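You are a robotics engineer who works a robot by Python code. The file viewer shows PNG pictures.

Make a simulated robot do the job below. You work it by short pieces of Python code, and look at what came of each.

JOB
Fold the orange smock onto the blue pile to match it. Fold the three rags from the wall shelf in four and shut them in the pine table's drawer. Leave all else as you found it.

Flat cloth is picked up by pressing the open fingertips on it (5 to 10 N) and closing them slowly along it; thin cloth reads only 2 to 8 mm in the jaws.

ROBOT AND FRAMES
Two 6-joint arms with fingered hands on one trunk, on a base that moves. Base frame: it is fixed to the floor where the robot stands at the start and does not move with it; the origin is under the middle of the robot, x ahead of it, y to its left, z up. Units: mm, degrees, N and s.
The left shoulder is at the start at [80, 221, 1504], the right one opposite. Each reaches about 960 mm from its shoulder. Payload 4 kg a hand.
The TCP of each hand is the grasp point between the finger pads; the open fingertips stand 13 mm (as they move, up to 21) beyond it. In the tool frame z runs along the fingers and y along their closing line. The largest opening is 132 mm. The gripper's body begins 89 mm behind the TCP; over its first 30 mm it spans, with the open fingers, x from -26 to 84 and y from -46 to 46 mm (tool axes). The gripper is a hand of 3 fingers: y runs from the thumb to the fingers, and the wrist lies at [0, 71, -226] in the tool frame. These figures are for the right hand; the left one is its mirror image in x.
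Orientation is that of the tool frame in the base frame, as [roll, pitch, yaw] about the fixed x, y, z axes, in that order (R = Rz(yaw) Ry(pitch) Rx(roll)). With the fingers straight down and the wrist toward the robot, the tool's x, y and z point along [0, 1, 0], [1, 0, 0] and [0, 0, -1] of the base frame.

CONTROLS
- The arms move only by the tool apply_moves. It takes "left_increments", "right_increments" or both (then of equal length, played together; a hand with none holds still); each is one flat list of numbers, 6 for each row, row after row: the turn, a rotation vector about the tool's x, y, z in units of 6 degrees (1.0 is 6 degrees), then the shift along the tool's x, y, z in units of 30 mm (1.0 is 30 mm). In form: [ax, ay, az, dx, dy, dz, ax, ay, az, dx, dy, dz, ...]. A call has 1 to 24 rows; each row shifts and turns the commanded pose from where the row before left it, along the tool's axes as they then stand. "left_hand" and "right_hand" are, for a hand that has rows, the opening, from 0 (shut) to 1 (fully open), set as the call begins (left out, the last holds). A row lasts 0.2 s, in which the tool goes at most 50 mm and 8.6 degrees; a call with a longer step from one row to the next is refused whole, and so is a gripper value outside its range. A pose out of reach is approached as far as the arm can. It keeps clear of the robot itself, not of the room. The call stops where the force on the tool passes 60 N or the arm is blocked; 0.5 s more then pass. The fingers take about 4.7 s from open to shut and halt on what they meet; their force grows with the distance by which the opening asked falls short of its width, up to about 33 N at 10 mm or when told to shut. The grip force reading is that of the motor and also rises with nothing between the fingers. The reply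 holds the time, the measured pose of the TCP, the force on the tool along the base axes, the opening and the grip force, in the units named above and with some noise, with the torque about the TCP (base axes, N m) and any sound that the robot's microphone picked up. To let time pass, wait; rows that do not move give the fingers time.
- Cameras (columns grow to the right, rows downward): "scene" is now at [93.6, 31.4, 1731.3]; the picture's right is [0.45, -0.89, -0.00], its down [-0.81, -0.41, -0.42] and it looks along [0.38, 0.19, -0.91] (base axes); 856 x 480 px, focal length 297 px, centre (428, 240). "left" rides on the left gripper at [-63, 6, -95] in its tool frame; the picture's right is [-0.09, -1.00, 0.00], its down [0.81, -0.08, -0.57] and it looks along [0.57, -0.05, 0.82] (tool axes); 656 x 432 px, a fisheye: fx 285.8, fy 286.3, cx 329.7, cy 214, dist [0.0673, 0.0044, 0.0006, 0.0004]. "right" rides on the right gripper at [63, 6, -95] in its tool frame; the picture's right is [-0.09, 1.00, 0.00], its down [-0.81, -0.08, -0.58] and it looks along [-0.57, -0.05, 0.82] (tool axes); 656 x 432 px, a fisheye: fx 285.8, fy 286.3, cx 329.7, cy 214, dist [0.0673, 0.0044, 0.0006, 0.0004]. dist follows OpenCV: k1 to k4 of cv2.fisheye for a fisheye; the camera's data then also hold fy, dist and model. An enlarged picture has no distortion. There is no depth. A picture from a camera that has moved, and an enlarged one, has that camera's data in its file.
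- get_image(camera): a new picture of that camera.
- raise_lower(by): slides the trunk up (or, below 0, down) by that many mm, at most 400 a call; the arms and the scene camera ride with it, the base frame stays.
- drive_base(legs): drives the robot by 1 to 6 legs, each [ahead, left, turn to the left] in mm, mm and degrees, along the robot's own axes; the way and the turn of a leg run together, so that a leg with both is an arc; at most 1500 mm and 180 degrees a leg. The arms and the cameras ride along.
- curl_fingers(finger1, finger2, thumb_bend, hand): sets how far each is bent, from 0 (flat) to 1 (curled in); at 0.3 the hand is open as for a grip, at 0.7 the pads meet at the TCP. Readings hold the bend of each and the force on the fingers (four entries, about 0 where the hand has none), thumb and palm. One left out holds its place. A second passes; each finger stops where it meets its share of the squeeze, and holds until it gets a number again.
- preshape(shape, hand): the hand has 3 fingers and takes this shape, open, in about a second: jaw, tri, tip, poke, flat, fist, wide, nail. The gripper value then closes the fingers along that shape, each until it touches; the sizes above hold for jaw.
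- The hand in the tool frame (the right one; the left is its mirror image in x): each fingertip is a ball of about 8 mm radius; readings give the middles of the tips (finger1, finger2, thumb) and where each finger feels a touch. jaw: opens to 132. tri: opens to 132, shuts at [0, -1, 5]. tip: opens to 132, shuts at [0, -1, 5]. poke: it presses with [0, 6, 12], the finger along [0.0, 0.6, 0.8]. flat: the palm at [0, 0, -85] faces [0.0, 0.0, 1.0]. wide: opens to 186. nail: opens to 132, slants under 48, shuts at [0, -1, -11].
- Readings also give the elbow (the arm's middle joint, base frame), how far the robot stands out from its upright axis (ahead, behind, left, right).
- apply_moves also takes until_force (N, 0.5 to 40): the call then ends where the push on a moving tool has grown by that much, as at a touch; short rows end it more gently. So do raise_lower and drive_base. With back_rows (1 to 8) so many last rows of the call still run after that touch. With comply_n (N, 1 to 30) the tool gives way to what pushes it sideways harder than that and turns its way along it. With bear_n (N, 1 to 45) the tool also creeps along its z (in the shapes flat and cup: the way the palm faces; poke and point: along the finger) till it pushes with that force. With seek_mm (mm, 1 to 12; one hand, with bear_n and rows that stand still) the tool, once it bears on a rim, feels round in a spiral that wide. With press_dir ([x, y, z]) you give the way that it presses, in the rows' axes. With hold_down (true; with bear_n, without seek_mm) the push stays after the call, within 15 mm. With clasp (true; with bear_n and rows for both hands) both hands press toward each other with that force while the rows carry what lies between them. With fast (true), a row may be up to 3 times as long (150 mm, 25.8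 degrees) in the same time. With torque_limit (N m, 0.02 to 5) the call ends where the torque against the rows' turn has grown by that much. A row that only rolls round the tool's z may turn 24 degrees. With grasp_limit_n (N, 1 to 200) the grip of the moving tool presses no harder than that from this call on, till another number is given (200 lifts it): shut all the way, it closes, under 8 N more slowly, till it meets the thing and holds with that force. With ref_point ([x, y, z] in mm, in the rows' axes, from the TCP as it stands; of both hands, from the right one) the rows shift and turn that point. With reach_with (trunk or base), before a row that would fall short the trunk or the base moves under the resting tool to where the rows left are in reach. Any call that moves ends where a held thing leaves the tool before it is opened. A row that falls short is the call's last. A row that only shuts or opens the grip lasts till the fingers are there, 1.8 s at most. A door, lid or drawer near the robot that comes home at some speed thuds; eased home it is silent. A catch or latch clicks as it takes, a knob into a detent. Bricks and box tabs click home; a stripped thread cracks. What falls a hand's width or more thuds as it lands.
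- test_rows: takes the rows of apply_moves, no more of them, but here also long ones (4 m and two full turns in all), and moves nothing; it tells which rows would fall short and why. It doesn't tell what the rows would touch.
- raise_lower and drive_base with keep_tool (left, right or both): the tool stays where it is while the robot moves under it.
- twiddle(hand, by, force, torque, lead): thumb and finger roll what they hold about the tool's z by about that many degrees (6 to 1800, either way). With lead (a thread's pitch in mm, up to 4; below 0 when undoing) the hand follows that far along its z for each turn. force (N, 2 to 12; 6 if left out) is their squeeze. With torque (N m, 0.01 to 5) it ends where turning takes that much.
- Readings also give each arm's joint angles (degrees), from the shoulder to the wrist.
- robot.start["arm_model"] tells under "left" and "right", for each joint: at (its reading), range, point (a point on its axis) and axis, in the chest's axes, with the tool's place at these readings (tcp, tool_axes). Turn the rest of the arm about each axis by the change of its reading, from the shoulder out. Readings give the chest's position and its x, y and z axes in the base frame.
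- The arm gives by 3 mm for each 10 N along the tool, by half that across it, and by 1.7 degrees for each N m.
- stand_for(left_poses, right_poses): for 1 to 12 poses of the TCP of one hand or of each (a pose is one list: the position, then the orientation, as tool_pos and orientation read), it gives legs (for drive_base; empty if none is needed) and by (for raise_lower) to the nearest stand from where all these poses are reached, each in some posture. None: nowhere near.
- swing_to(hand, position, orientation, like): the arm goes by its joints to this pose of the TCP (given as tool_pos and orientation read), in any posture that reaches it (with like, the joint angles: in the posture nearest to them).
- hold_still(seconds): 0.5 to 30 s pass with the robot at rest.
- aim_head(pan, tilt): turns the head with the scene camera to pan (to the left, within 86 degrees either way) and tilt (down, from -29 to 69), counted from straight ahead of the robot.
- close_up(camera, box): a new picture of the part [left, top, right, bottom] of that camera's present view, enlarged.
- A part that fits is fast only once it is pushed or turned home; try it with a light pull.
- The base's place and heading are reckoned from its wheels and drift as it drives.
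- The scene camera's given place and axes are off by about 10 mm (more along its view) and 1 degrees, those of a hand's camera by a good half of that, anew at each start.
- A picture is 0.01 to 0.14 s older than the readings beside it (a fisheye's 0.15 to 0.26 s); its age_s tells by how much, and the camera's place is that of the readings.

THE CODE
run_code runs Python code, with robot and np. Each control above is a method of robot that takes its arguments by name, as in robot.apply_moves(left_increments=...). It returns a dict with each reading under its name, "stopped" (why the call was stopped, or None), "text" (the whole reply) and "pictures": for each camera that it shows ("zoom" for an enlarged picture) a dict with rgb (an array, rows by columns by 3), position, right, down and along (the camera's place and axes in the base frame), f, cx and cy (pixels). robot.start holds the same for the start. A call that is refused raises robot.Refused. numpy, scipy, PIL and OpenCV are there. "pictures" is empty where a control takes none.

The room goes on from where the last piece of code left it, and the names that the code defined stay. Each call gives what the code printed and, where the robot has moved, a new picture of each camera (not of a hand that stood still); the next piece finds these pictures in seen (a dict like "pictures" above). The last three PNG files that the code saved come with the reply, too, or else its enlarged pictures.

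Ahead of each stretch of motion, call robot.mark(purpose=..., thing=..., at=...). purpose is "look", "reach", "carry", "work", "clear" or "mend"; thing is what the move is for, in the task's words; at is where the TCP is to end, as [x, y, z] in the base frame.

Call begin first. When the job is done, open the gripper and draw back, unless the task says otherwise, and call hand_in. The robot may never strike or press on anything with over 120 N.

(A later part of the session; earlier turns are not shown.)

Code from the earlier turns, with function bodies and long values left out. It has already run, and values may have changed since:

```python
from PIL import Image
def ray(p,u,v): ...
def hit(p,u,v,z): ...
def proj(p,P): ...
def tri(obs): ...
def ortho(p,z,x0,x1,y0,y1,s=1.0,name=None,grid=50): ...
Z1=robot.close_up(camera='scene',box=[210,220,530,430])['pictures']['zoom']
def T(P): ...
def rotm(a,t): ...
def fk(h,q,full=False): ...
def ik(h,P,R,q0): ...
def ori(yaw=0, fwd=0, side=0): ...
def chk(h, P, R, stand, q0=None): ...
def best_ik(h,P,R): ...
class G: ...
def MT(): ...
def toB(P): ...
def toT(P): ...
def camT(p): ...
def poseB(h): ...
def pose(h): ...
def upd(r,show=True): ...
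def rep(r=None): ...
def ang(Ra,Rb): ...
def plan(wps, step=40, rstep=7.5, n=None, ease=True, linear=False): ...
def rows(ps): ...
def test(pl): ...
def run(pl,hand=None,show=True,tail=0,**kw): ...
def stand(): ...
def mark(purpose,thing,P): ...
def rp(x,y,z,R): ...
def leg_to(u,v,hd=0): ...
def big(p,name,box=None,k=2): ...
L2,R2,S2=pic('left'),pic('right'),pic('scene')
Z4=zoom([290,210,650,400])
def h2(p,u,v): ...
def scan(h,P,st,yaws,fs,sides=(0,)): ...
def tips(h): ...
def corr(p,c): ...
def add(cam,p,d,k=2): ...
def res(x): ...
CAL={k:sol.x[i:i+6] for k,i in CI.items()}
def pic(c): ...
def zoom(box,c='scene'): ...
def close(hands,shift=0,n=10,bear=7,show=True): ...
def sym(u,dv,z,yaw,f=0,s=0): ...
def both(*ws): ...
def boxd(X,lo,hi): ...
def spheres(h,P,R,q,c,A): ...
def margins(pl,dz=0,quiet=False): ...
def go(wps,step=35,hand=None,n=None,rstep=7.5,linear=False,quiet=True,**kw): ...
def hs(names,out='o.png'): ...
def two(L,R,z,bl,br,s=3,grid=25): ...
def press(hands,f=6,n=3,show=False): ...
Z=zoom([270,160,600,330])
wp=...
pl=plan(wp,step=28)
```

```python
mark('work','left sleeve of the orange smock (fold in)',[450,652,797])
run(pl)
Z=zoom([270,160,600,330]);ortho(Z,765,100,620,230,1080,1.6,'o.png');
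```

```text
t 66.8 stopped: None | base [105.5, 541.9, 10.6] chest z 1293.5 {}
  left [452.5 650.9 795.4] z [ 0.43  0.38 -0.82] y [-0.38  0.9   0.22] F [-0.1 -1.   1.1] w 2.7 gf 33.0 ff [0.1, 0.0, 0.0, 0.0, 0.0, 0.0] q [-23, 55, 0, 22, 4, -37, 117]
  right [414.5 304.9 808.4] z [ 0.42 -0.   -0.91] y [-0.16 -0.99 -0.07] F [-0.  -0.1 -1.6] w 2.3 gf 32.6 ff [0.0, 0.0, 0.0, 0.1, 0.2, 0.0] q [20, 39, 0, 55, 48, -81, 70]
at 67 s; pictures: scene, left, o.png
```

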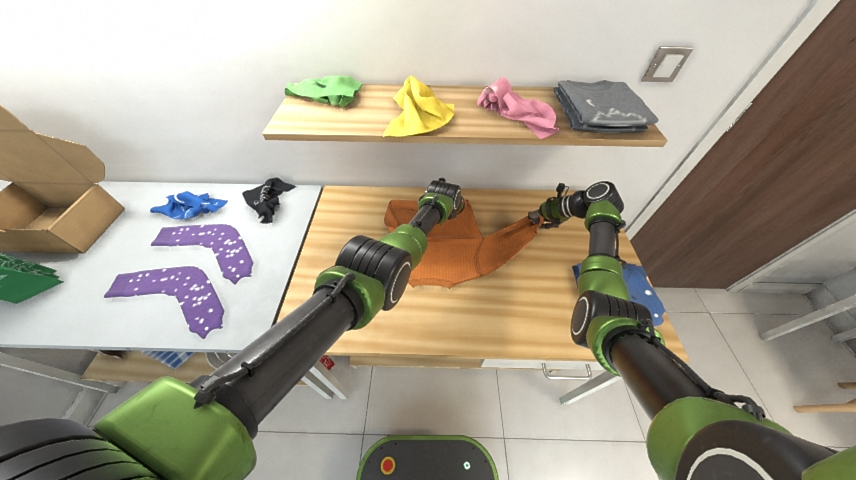

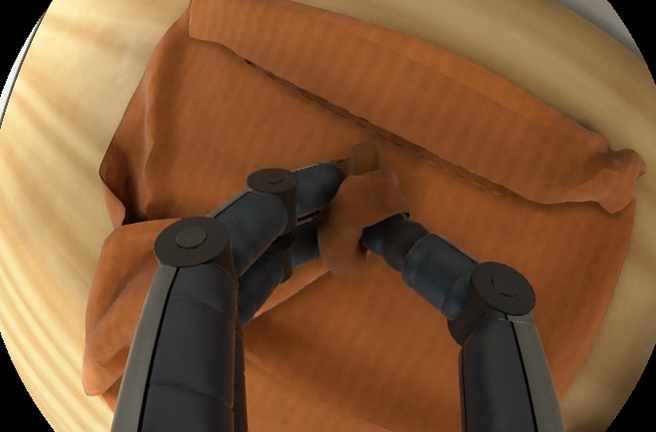

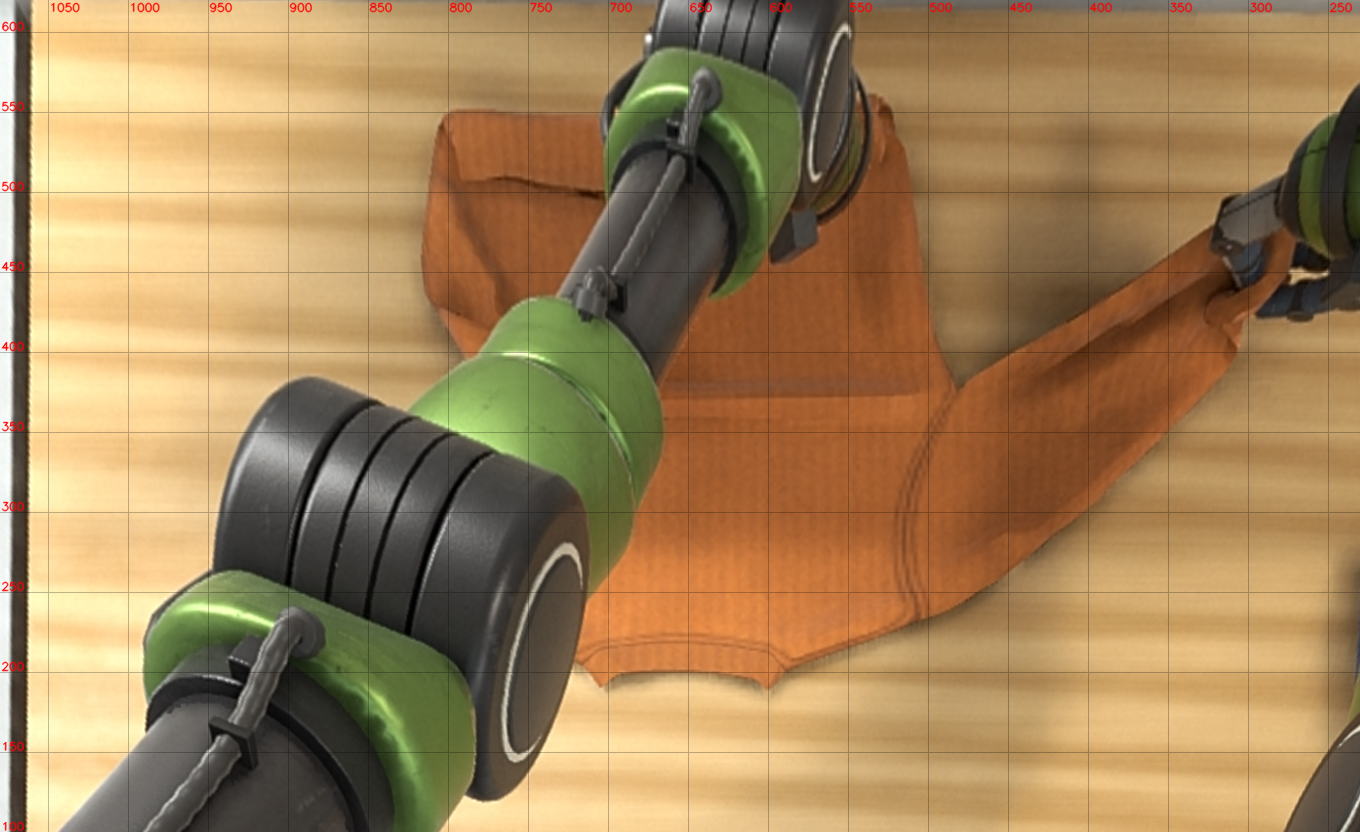

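```python
mark('clear','left sleeve of the orange smock',[230,880,870])
go({'left':[((452,648,799),ori(115,24,20))]},n=6,hand=0.38,show=False)
go({'left':[((440,652,850),ori(115,26,12))]},step=16)
```

```text
t 70.7 stopped: None | base [105.5, 541.9, 10.6] chest z 1293.5 {}
  left [438.7 652.  849.9] z [ 0.44  0.19 -0.88] y [-0.38  0.92  0.01] F [-0.2 -1.   0.2] w 48.8 gf 0.1 ff [0.0, 0.0, 0.0, 0.0, 0.0, 0.0] q [-20, 42, 0, 56, 17, -54, 116]
  right [414.6 304.8 808.5] z [ 0.42 -0.   -0.91] y [-0.16 -0.99 -0.07] F [ 0.2 -0.2 -1.4] w 2.3 gf 32.6 ff [0.1, 0.0, 0.1, 0.0, 0.0, 0.0] q [20, 39, 0, 54, 48, -81, 70]
at 71 s; pictures: scene, left
```

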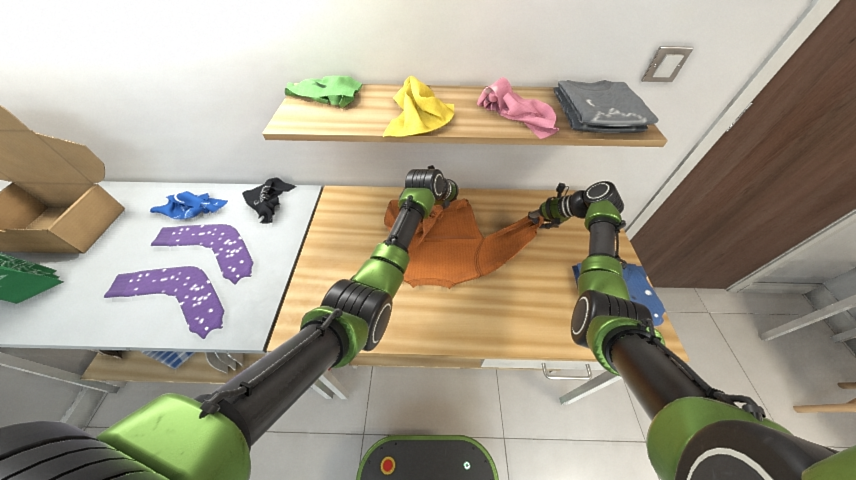

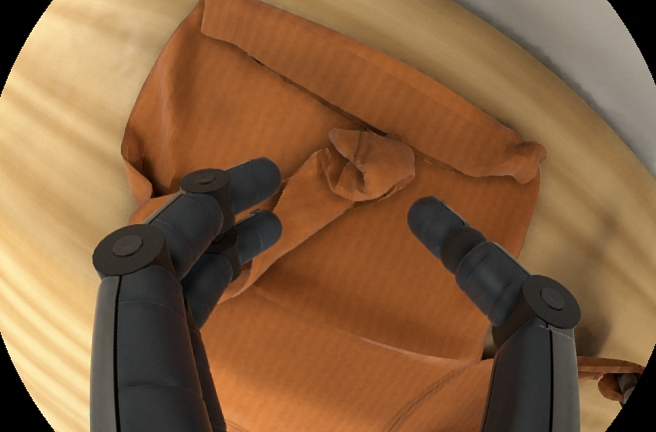

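```python
mark('reach','left shoulder of the orange smock',[230,850,870])
go({'left':[((340,760,875),ori(115,15,0)),((230,850,870),ori(120,0,0))]},step=35)
Z=zoom([320,180,560,315]);ortho(Z,768,130,620,400,900,2,'o.png');
```

```text
t 73.4 stopped: None | base [105.5, 541.9, 10.6] chest z 1293.5 {}
  left [230.  851.2 870.2] z [-0.   -0.01 -1.  ] y [-0.5   0.87 -0.01] F [ 0.2 -0.   0.4] w 48.8 gf 0.0 ff [0.0, 0.1, 0.0, 0.0, 0.1, 0.1] q [4, 20, 0, 101, 36, -99, 128]
  right [414.6 305.2 808.6] z [ 0.42 -0.   -0.91] y [-0.16 -0.99 -0.07] F [ 0.  -0.5 -1.5] w 2.3 gf 33.2 ff [0.0, 0.0, 0.0, 0.1, 0.1, 0.0] q [20, 39, 0, 54, 48, -81, 69]
at 73 s; pictures: scene, left, o.png
```

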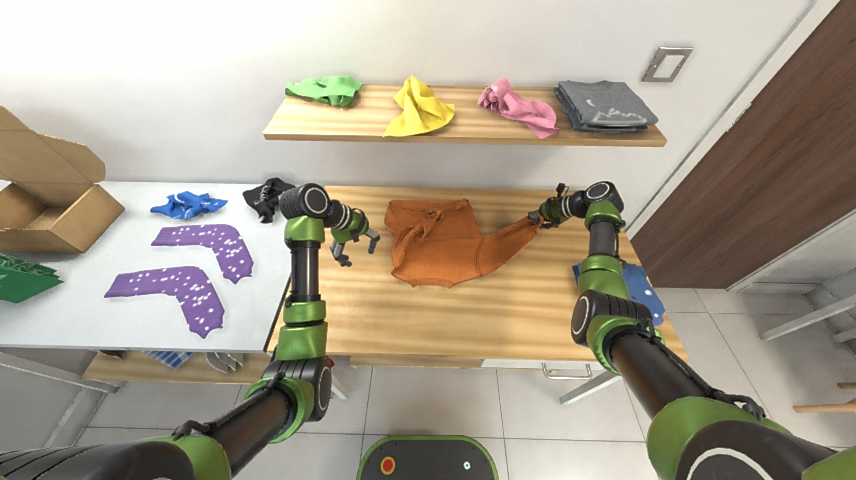

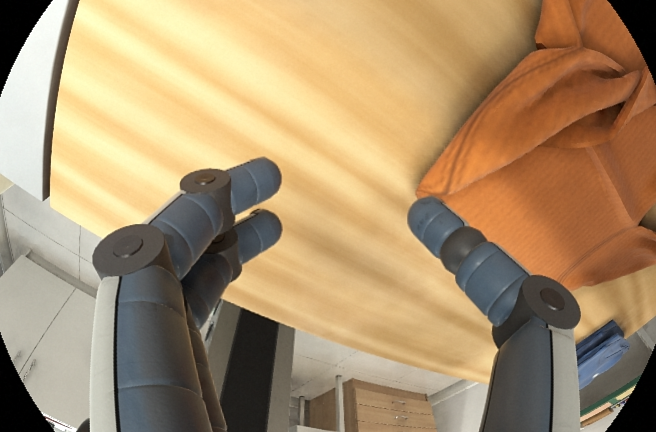

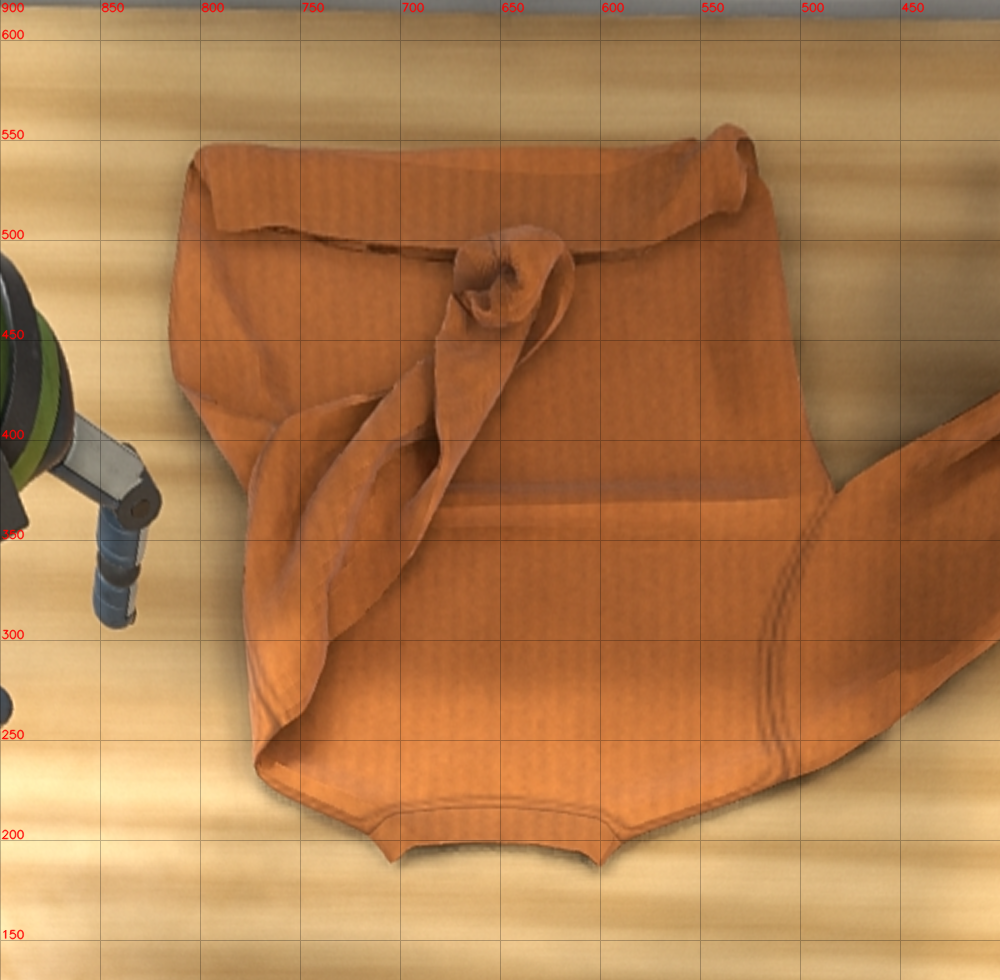

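```python
Zp=corr(camT(Z1),CAL['scene']);ortho(Zp,797,30,330,-20,290,3,'p.png',25)
Z4c=corr(Z4,CAL['scene'])
print('pile dot',tri([(Zp,701,296),h2(Z4c,1522,567)]),'dark',tri([(Zp,630,294),h2(corr(R2,CAL['right']),1250,122)]))
big(zoom([380,190,480,290]),'z.png',k=2);big(corr(R2,CAL['right']),'r.png',(520,0,656,170),6)
```

```text
pile dot (array([170.84531062,  65.14627523, 801.38237346]), [4.027235379728129, 4.027235379728073]) dark (array([150.10733126, 169.96910917, 806.29833752]), [2.2061879371400295, 2.2061879371400877])
at 73 s; pictures: p.png, z.png, r.png
```

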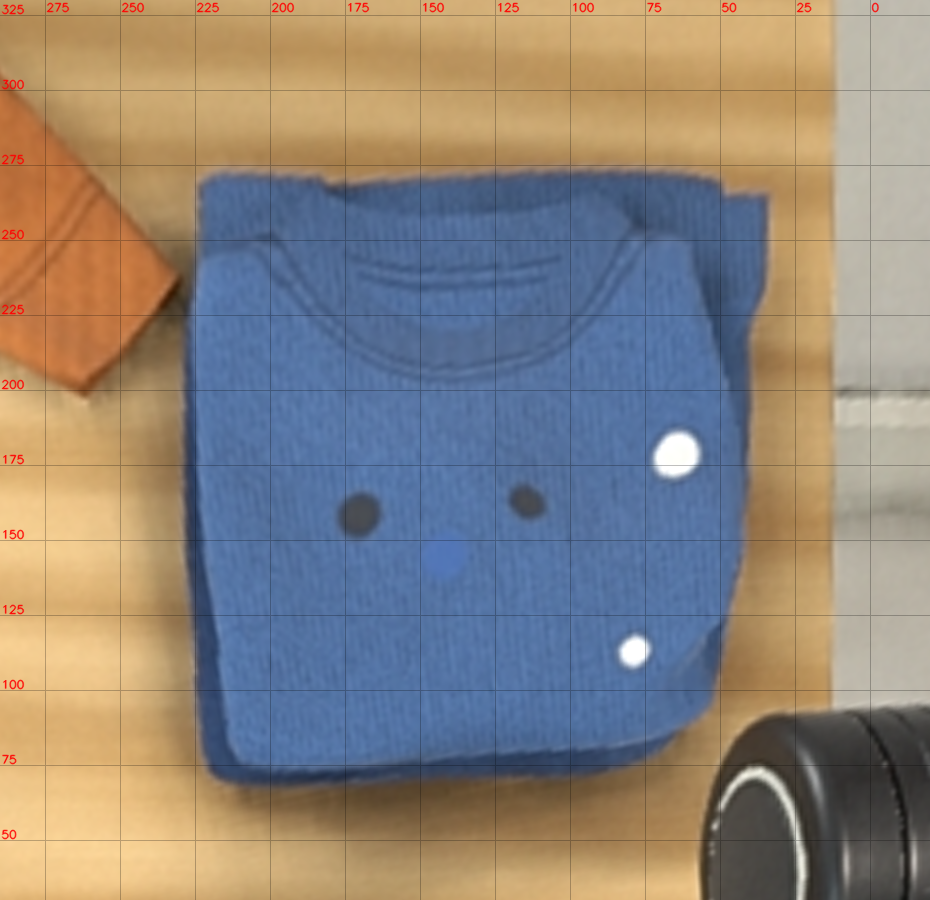

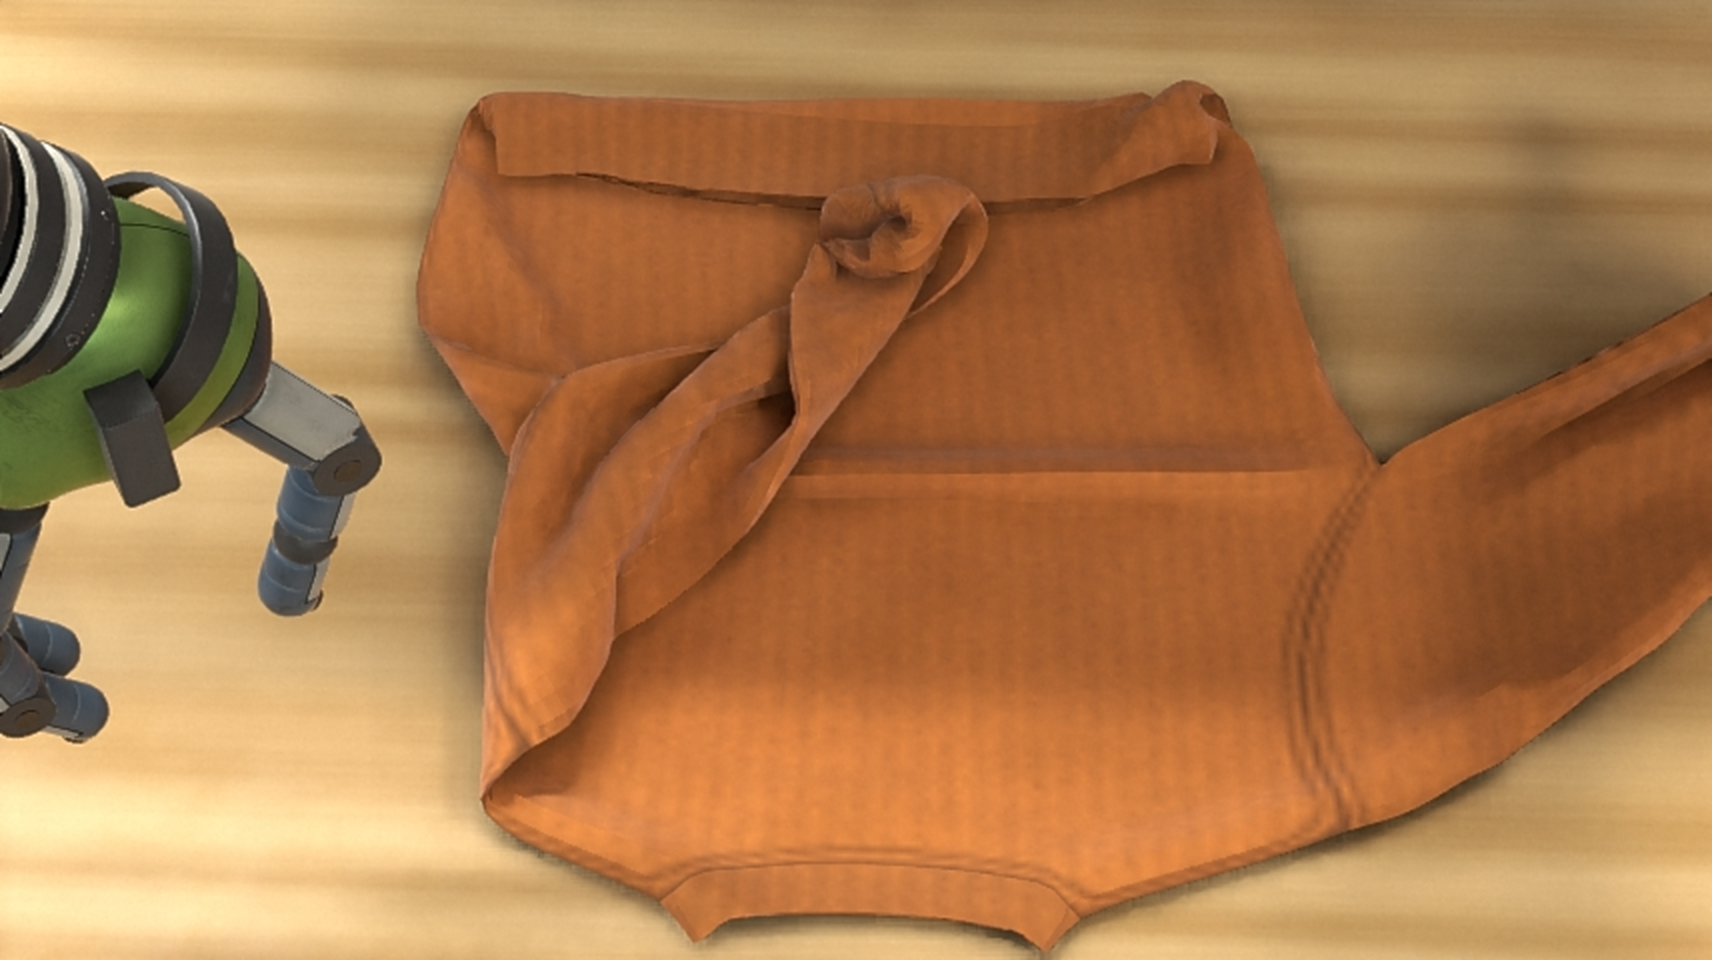

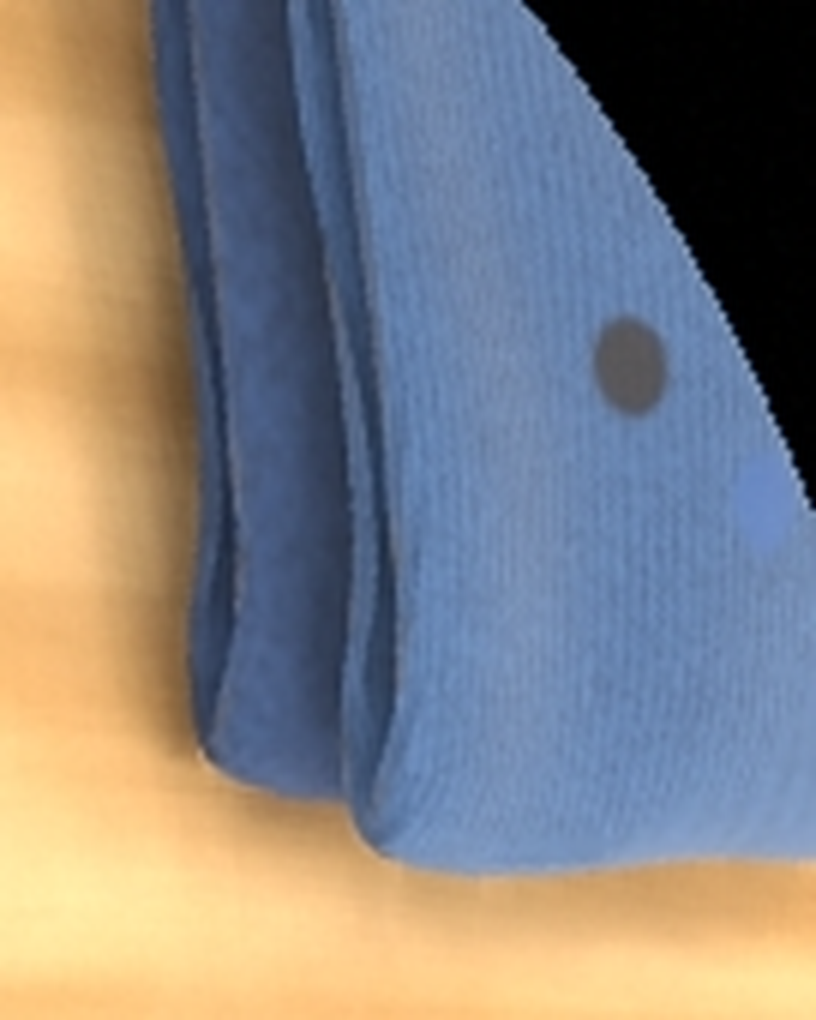

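```python
mark('reach','orange smock, by the collar',[222,655,778])
go({'left':[((222,700,840),ori(100,0,0)),((222,655,783),ori(92,0,0))]},step=30,hand=0.76,show=False)
press(['left'],f=5,show=True)
PLp,RLp=pose('left');PRp,RRp=pose('right')
mark('work','orange smock (slide it clear of the shelf)',PLp+[-150,0,0])
go({'left':[(PLp+[-150,0,0],RLp)],'right':[(PRp+[-150,8,14],ori(-100,15))]},step=16,quiet=False)
Z=zoom([300,200,600,370]);ortho(Z,768,0,500,250,900,2,'o.png');
```

```text
t 77.9 stopped: None | base [105.5, 541.9, 10.6] chest z 1293.6 {}
  left [221.6 655.6 775.7] z [-0.    0.01 -1.  ] y [-0.03  1.    0.01] F [0.4 0.8 4.6] w 88.9 gf 0.7 ff [0.0, 0.0, 0.0, 0.0, 0.1, 0.0] q [-18, 22, 0, 81, 37, -89, 113]
  right [414.3 305.  808.7] z [ 0.42 -0.   -0.91] y [-0.16 -0.99 -0.07] F [ 0.2 -0.2 -1.8] w 2.3 gf 32.9 ff [0.0, 0.0, 0.1, 0.0, 0.0, 0.0] q [20, 39, 0, 54, 48, -81, 69]
left margins [26, 25, 25, 24, 24, 24, 23, 23, 23, 23, 24, 24] end q [-24, 1, 109, 35, -91, 122] shelf 135 table 35 dq 3
right margins [33, 31, 29, 27, 25, 23, 21, 19, 17, 15, 14, 13] end q [23, 21, 89, 46, -102, 86] shelf 65 table 61 dq 4
arm-arm 238
t 80.8 stopped: None | base [105.5, 541.9, 10.6] chest z 1293.6 {}
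  left [ 73.8 655.1 775.5] z [ 0.    0.01 -1.  ] y [-0.03  1.    0.01] F [2.2 0.5 6.1] w 88.7 gf 0.6 ff [0.0, 0.0, 0.1, 0.1, 0.1, 0.0] q [-24, 1, 0, 109, 35, -91, 122]
  right [264.9 312.4 822.1] z [ 0.27 -0.   -0.96] y [-0.17 -0.99 -0.04] F [ 0.4 -0.3 -0.6] w 2.3 gf 32.8 ff [0.0, 0.0, 0.0, 0.0, 0.1, 0.1] q [23, 20, 0, 90, 46, -101, 85]
at 81 s; pictures: scene, right, left, o.png
```

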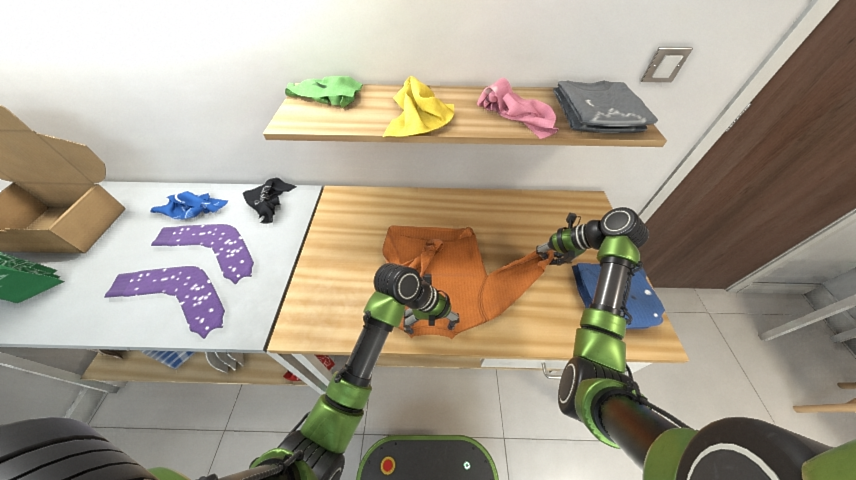

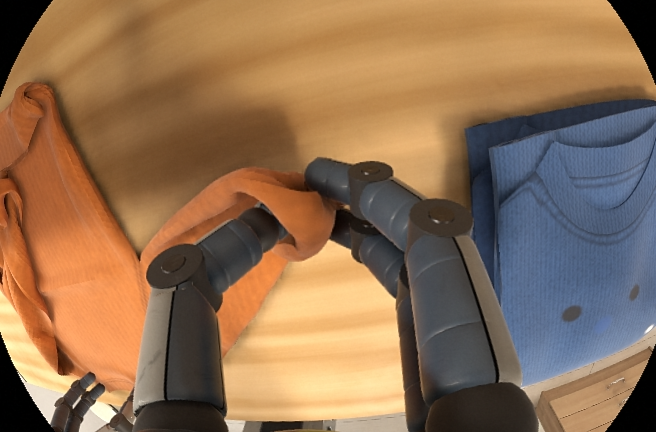

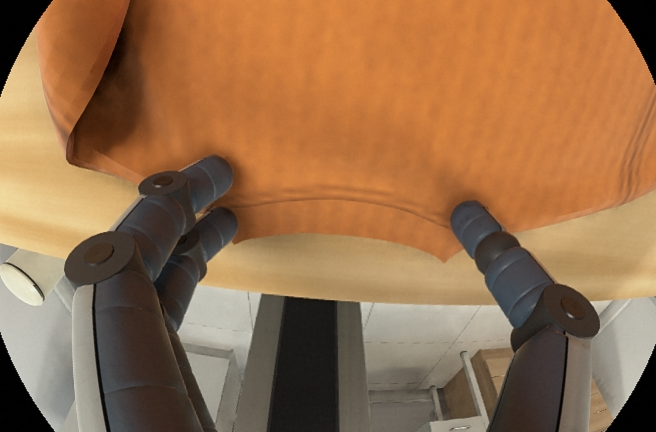

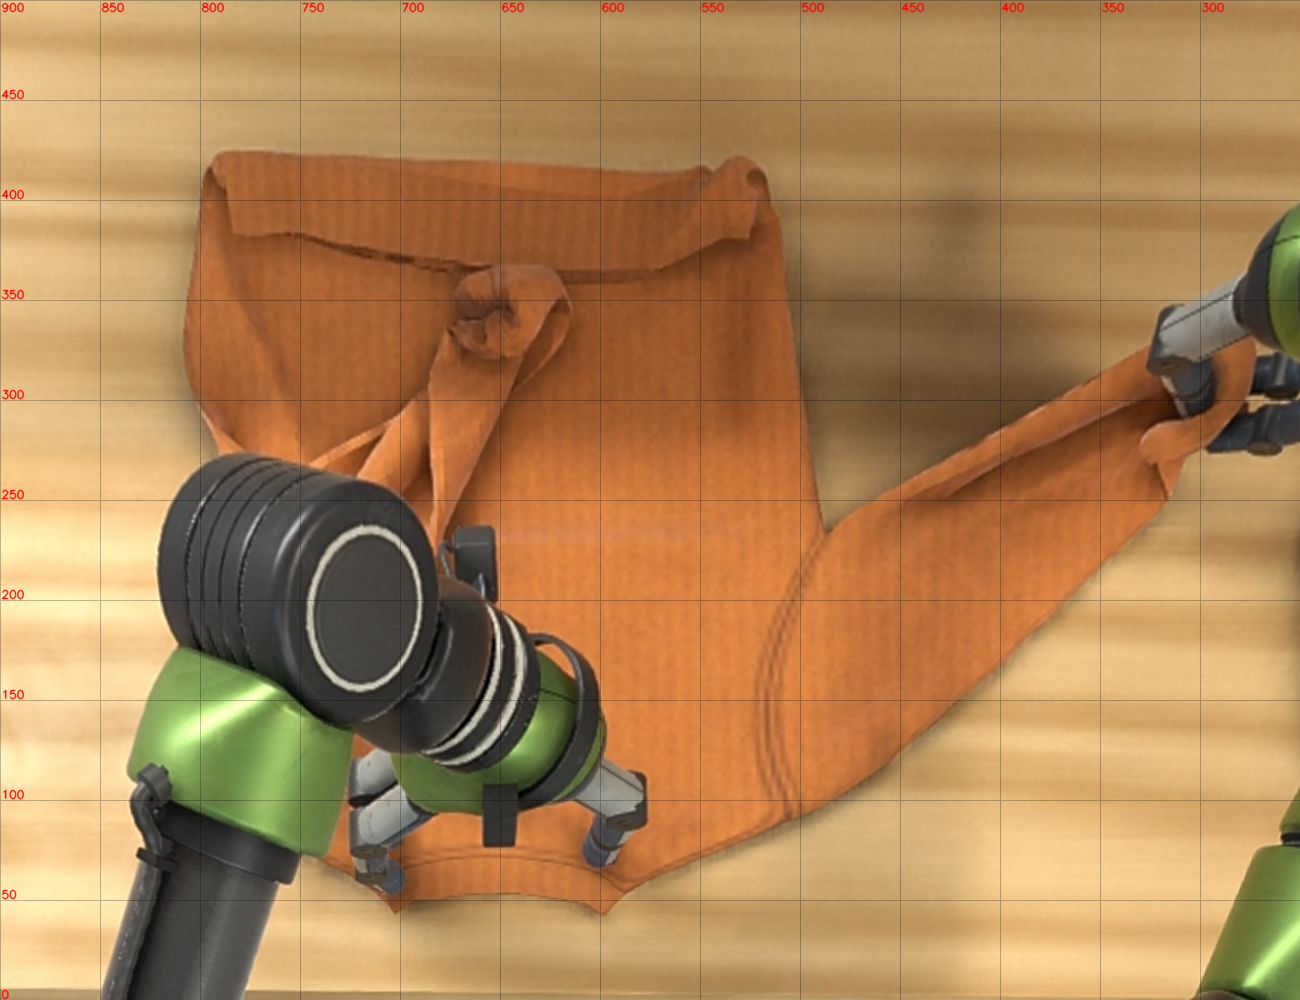

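```python
mark('reach','left cuff of the orange smock',[325,650,840])
go({'left':[((95,655,825),ori(95,0,0)),((325,652,842),ori(112,8,0))]},step=35,hand=0.5,quiet=False)
L=pic('left');ortho(L,780,220,440,530,790,4,'o.png',25);big(L,'l.png')
```

```text
left margins [22, 19, 19, 21, 22, 25, 27, 30, 34, 37, 40] end q [-17, 32, 75, 30, -75, 126] shelf 58 table 49 dq 7
arm-arm 177
t 81.9 stopped: stopped in row 4 (left hand): the held thing left the tool; the commanded pose is now the measured one | base [105.5, 541.9, 10.6] chest z 1293.5 {}
  left [100.9 655.6 824.4] z [ 0.01 -0.01 -1.  ] y [-0.1   0.99 -0.01] F [ 0.1 -0.  -0.1] w 64.0 gf 0.1 ff [0.0, 0.0, 0.1, 0.0, 0.0, 0.0] q [-23, 6, 0, 112, 35, -95, 128]
  right [265.2 312.4 822. ] z [ 0.27 -0.   -0.96] y [-0.17 -0.99 -0.04] F [ 0.2 -0.2 -0.5] w 2.3 gf 32.6 ff [0.0, 0.1, 0.0, 0.0, 0.1, 0.0] q [23, 20, 0, 90, 46, -102, 85]
at 82 s; pictures: scene, left, o.png, l.png
```

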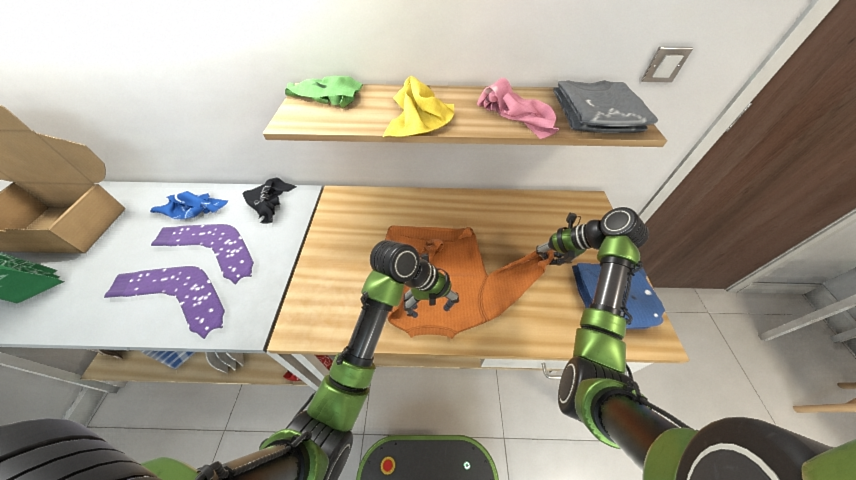

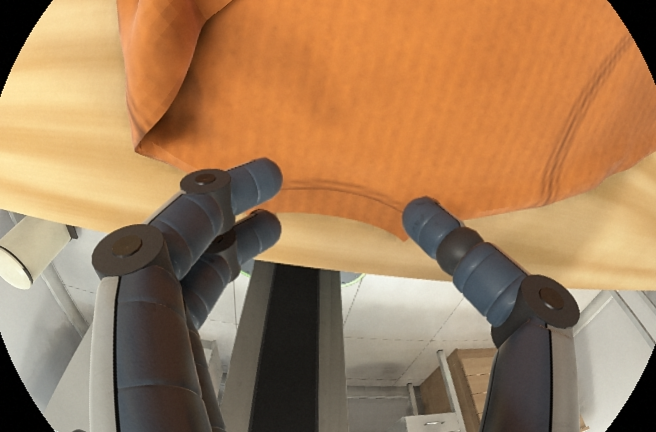

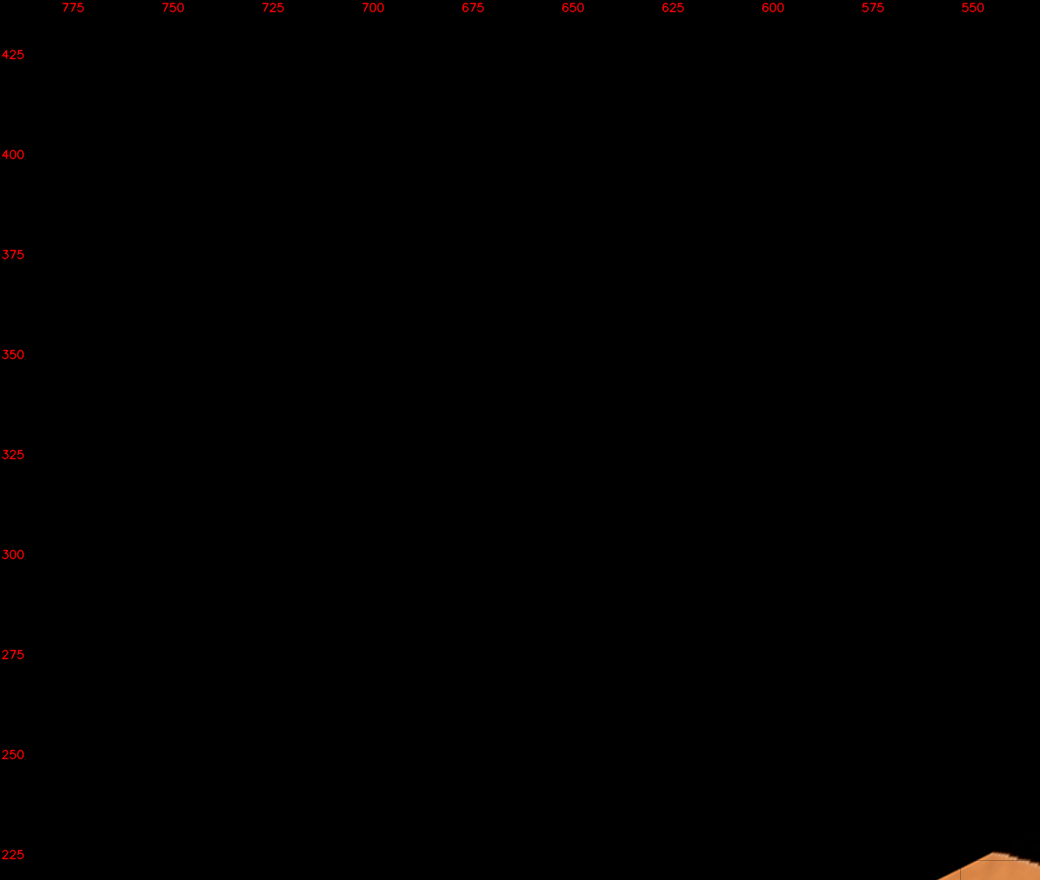

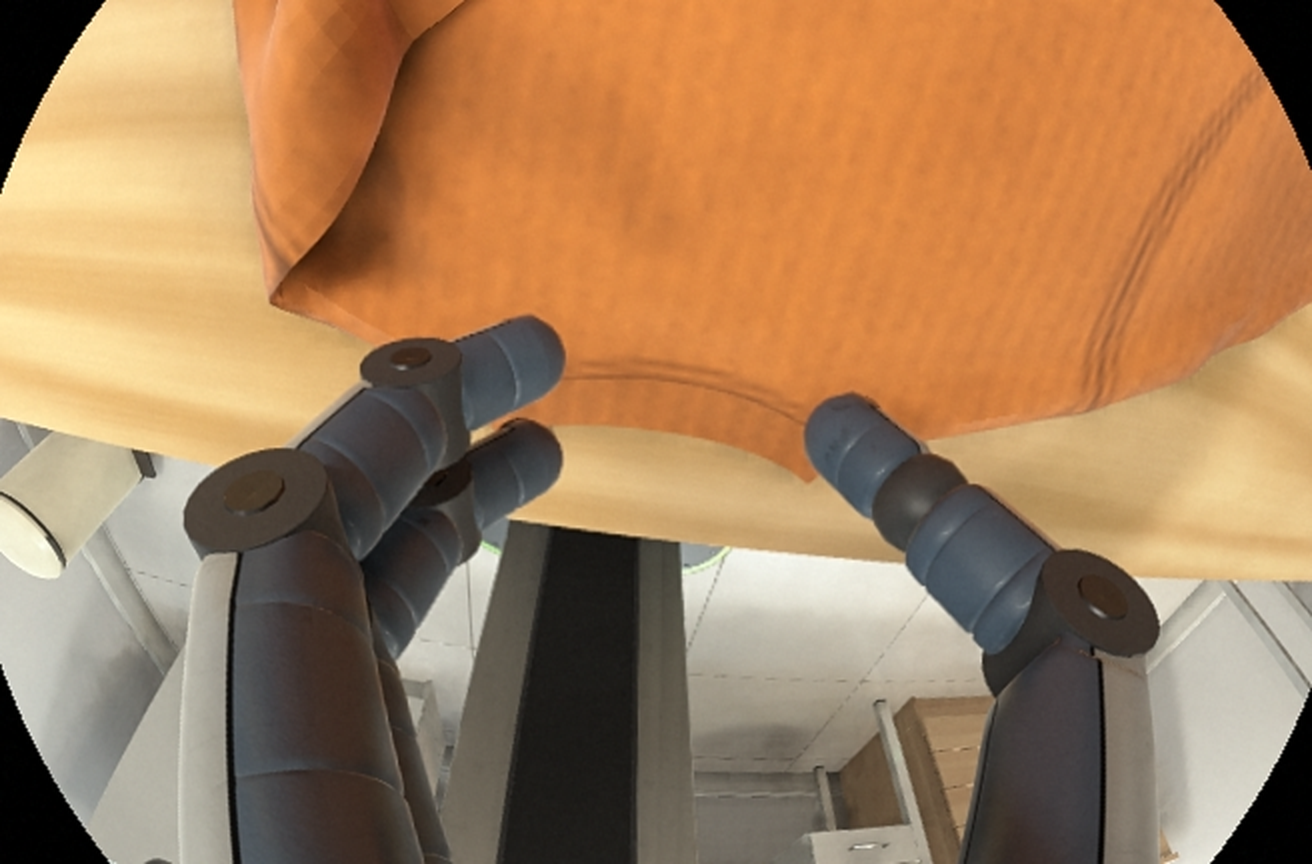

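```python
go({'left':[((325,652,842),ori(112,8,0))]},step=35,hand=0.5)
L=pic('left');ortho(L,780,220,440,530,790,4,'o.png',25);big(L,'l.png')
```

```text
t 84.3 stopped: None | base [105.5, 541.9, 10.6] chest z 1293.5 {}
  left [325.2 652.1 841.7] z [ 0.14 -0.   -0.99] y [-0.37  0.93 -0.06] F [-0.5  0.1  0.2] w 65.4 gf 0.1 ff [0.1, 0.1, 0.0, 0.0, 0.0, 0.1] q [-17, 32, 0, 76, 30, -75, 126]
  right [265.  312.3 822. ] z [ 0.27 -0.   -0.96] y [-0.17 -0.99 -0.04] F [ 0.5 -0.3 -0.5] w 2.3 gf 32.8 ff [0.0, 0.0, 0.0, 0.0, 0.0, 0.0] q [23, 20, 0, 90, 46, -102, 85]
at 84 s; pictures: scene, left, o.png, l.png
```

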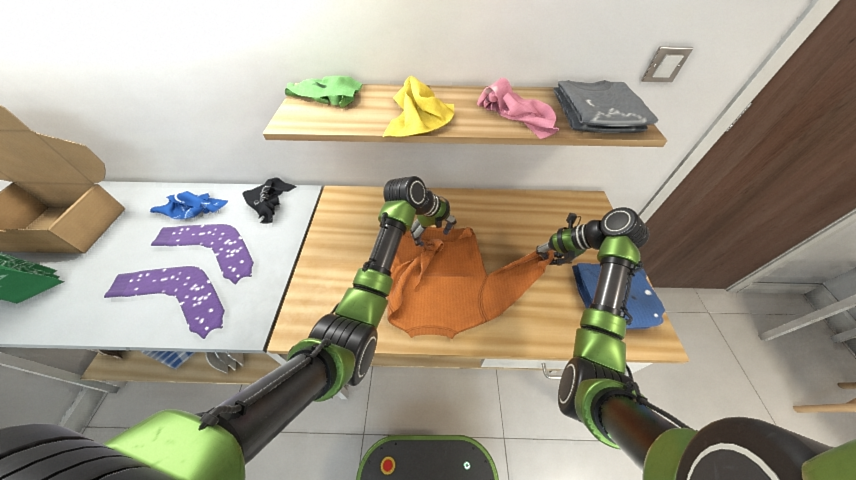

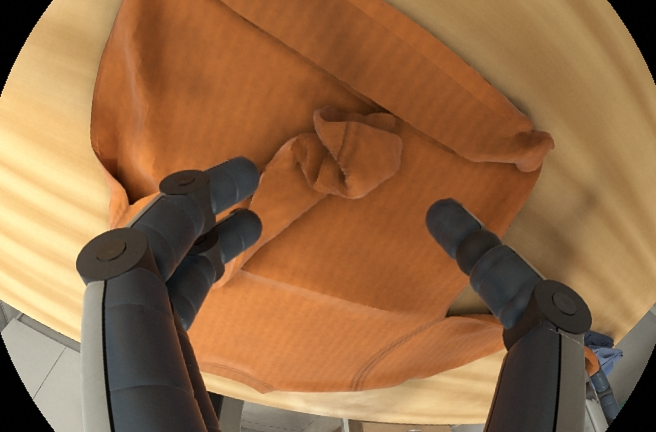

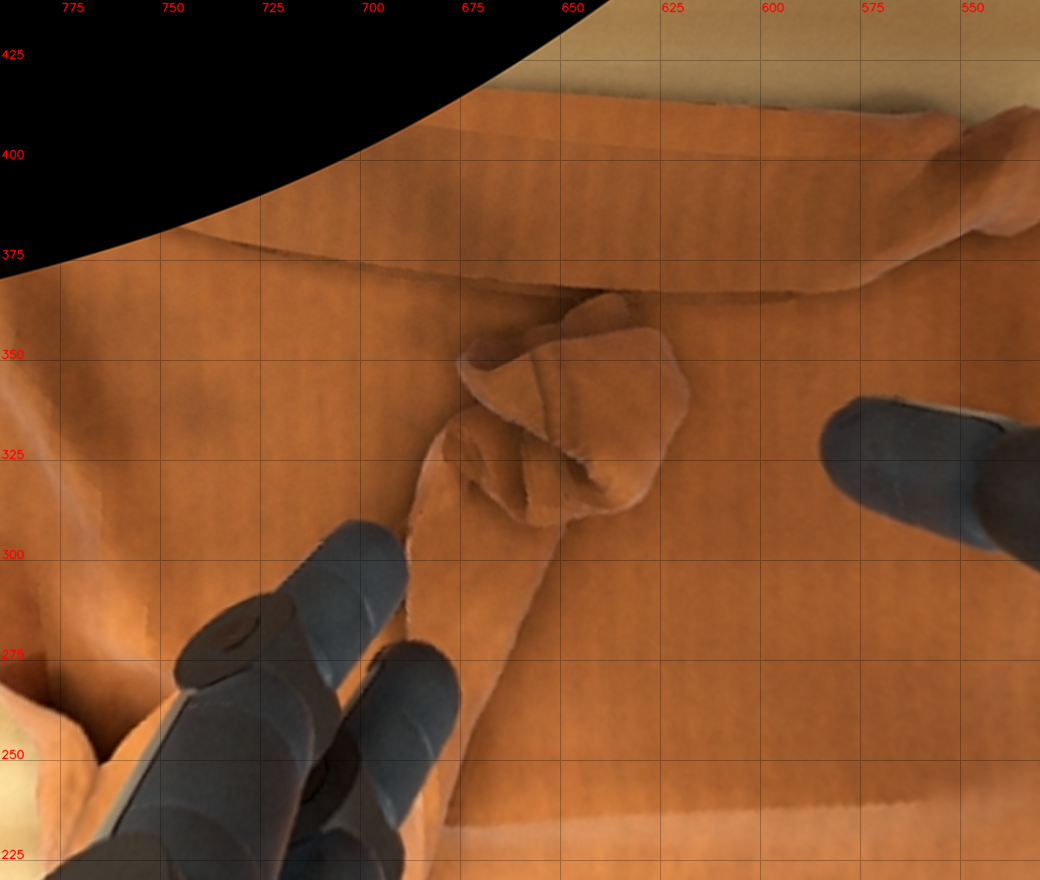

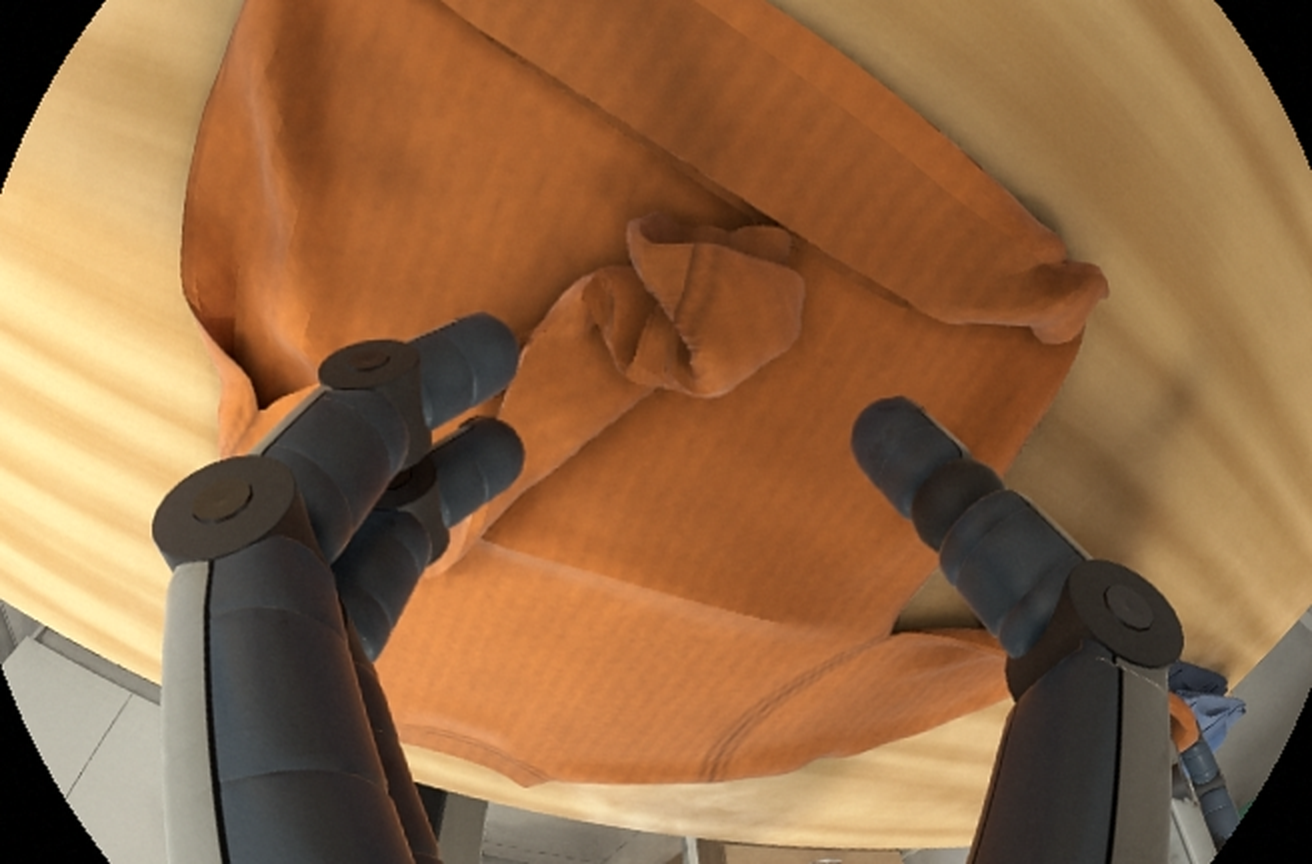

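```python
Za=zoom([405,225,465,275]);Zb=zoom([265,80,425,220],'left')
Image.fromarray(Za['rgb']).save('a.png');Image.fromarray(Zb['rgb']).save('b.png');print(Za['rgb'].shape,Zb['rgb'].shape)
```

```text
(480, 856, 3) (656, 656, 3)
at 84 s; pictures: a.png, b.png
```

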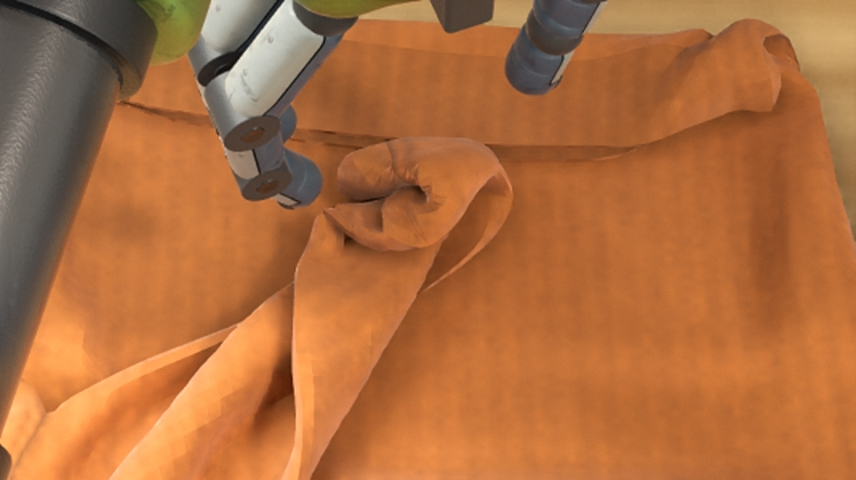

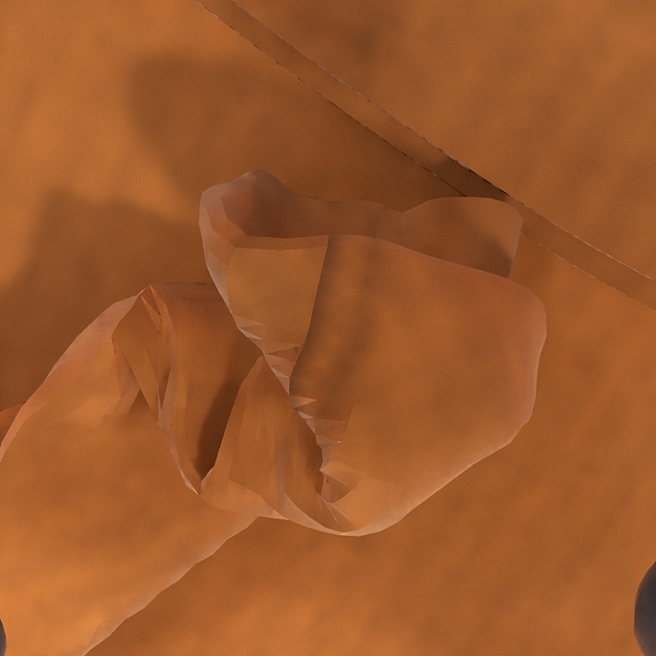

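```python
print(tri([(Za,389,141),(Zb,328,236)]),tri([(Za,327,210),(Zb,150,287)]),tri([(Za,432,190),(Zb,335,470)]))
```

```text
(array([352.540754  , 656.61452651, 783.72975976]), [1.6057881092105466, 1.605788109210635]) (array([333.20511756, 675.96118125, 771.80238533]), [0.8183517289673511, 0.8183517289673077]) (array([325.49206812, 642.44750398, 792.85269438]), [1.4904142646909646, 1.4904142646908207])
at 84 s; pictures: none, as the robot has not moved
```

```python
mark('reach','left cuff of the orange smock',[338,646,788])
go({'left':[((338,646,788),ori(105,0,0))]},step=16,show=False)
mark('work','left cuff of the orange smock (draw the side in)',[310,585,830])
r=upd(robot.apply_moves(left_increments=[0]*(6*12),left_hand=0.0))
go({'left':[((325,622,835),ori(105,8,10))]},step=15);
```

```text
t 91.4 stopped: None | base [105.5, 541.9, 10.6] chest z 1293.5 {}
  left [338.1 646.2 788.7] z [ 0. -0. -1.] y [-0.26  0.97 -0.  ] F [-0.5  0.4  1.3] w 0.0 gf 33.0 ff [0.0, 0.0, 0.0, 0.0, 0.0, 0.1] q [-16, 41, 0, 52, 36, -74, 116]
  right [265.1 312.3 821.9] z [ 0.27 -0.   -0.96] y [-0.17 -0.99 -0.04] F [ 0.4 -0.5 -0.8] w 2.3 gf 32.7 ff [0.0, 0.0, 0.0, 0.0, 0.1, 0.1] q [23, 20, 0, 90, 46, -102, 85]
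t 93.0 stopped: None | base [105.5, 541.9, 10.6] chest z 1293.5 {}
  left [324.4 622.1 834. ] z [ 0.13  0.17 -0.98] y [-0.25  0.96  0.14] F [ 0.1 -0.1  0.6] w 0.0 gf 33.1 ff [0.0, 0.0, 0.0, 0.1, 0.0, 0.1] q [-23, 37, 0, 67, 21, -78, 123]
  right [265.1 312.3 821.9] z [ 0.27 -0.   -0.96] y [-0.17 -0.99 -0.04] F [ 0.4 -0.2 -0.7] w 2.3 gf 32.7 ff [0.0, 0.0, 0.1, 0.0, 0.0, 0.0] q [23, 20, 0, 90, 46, -102, 85]
at 93 s; pictures: scene, left
```

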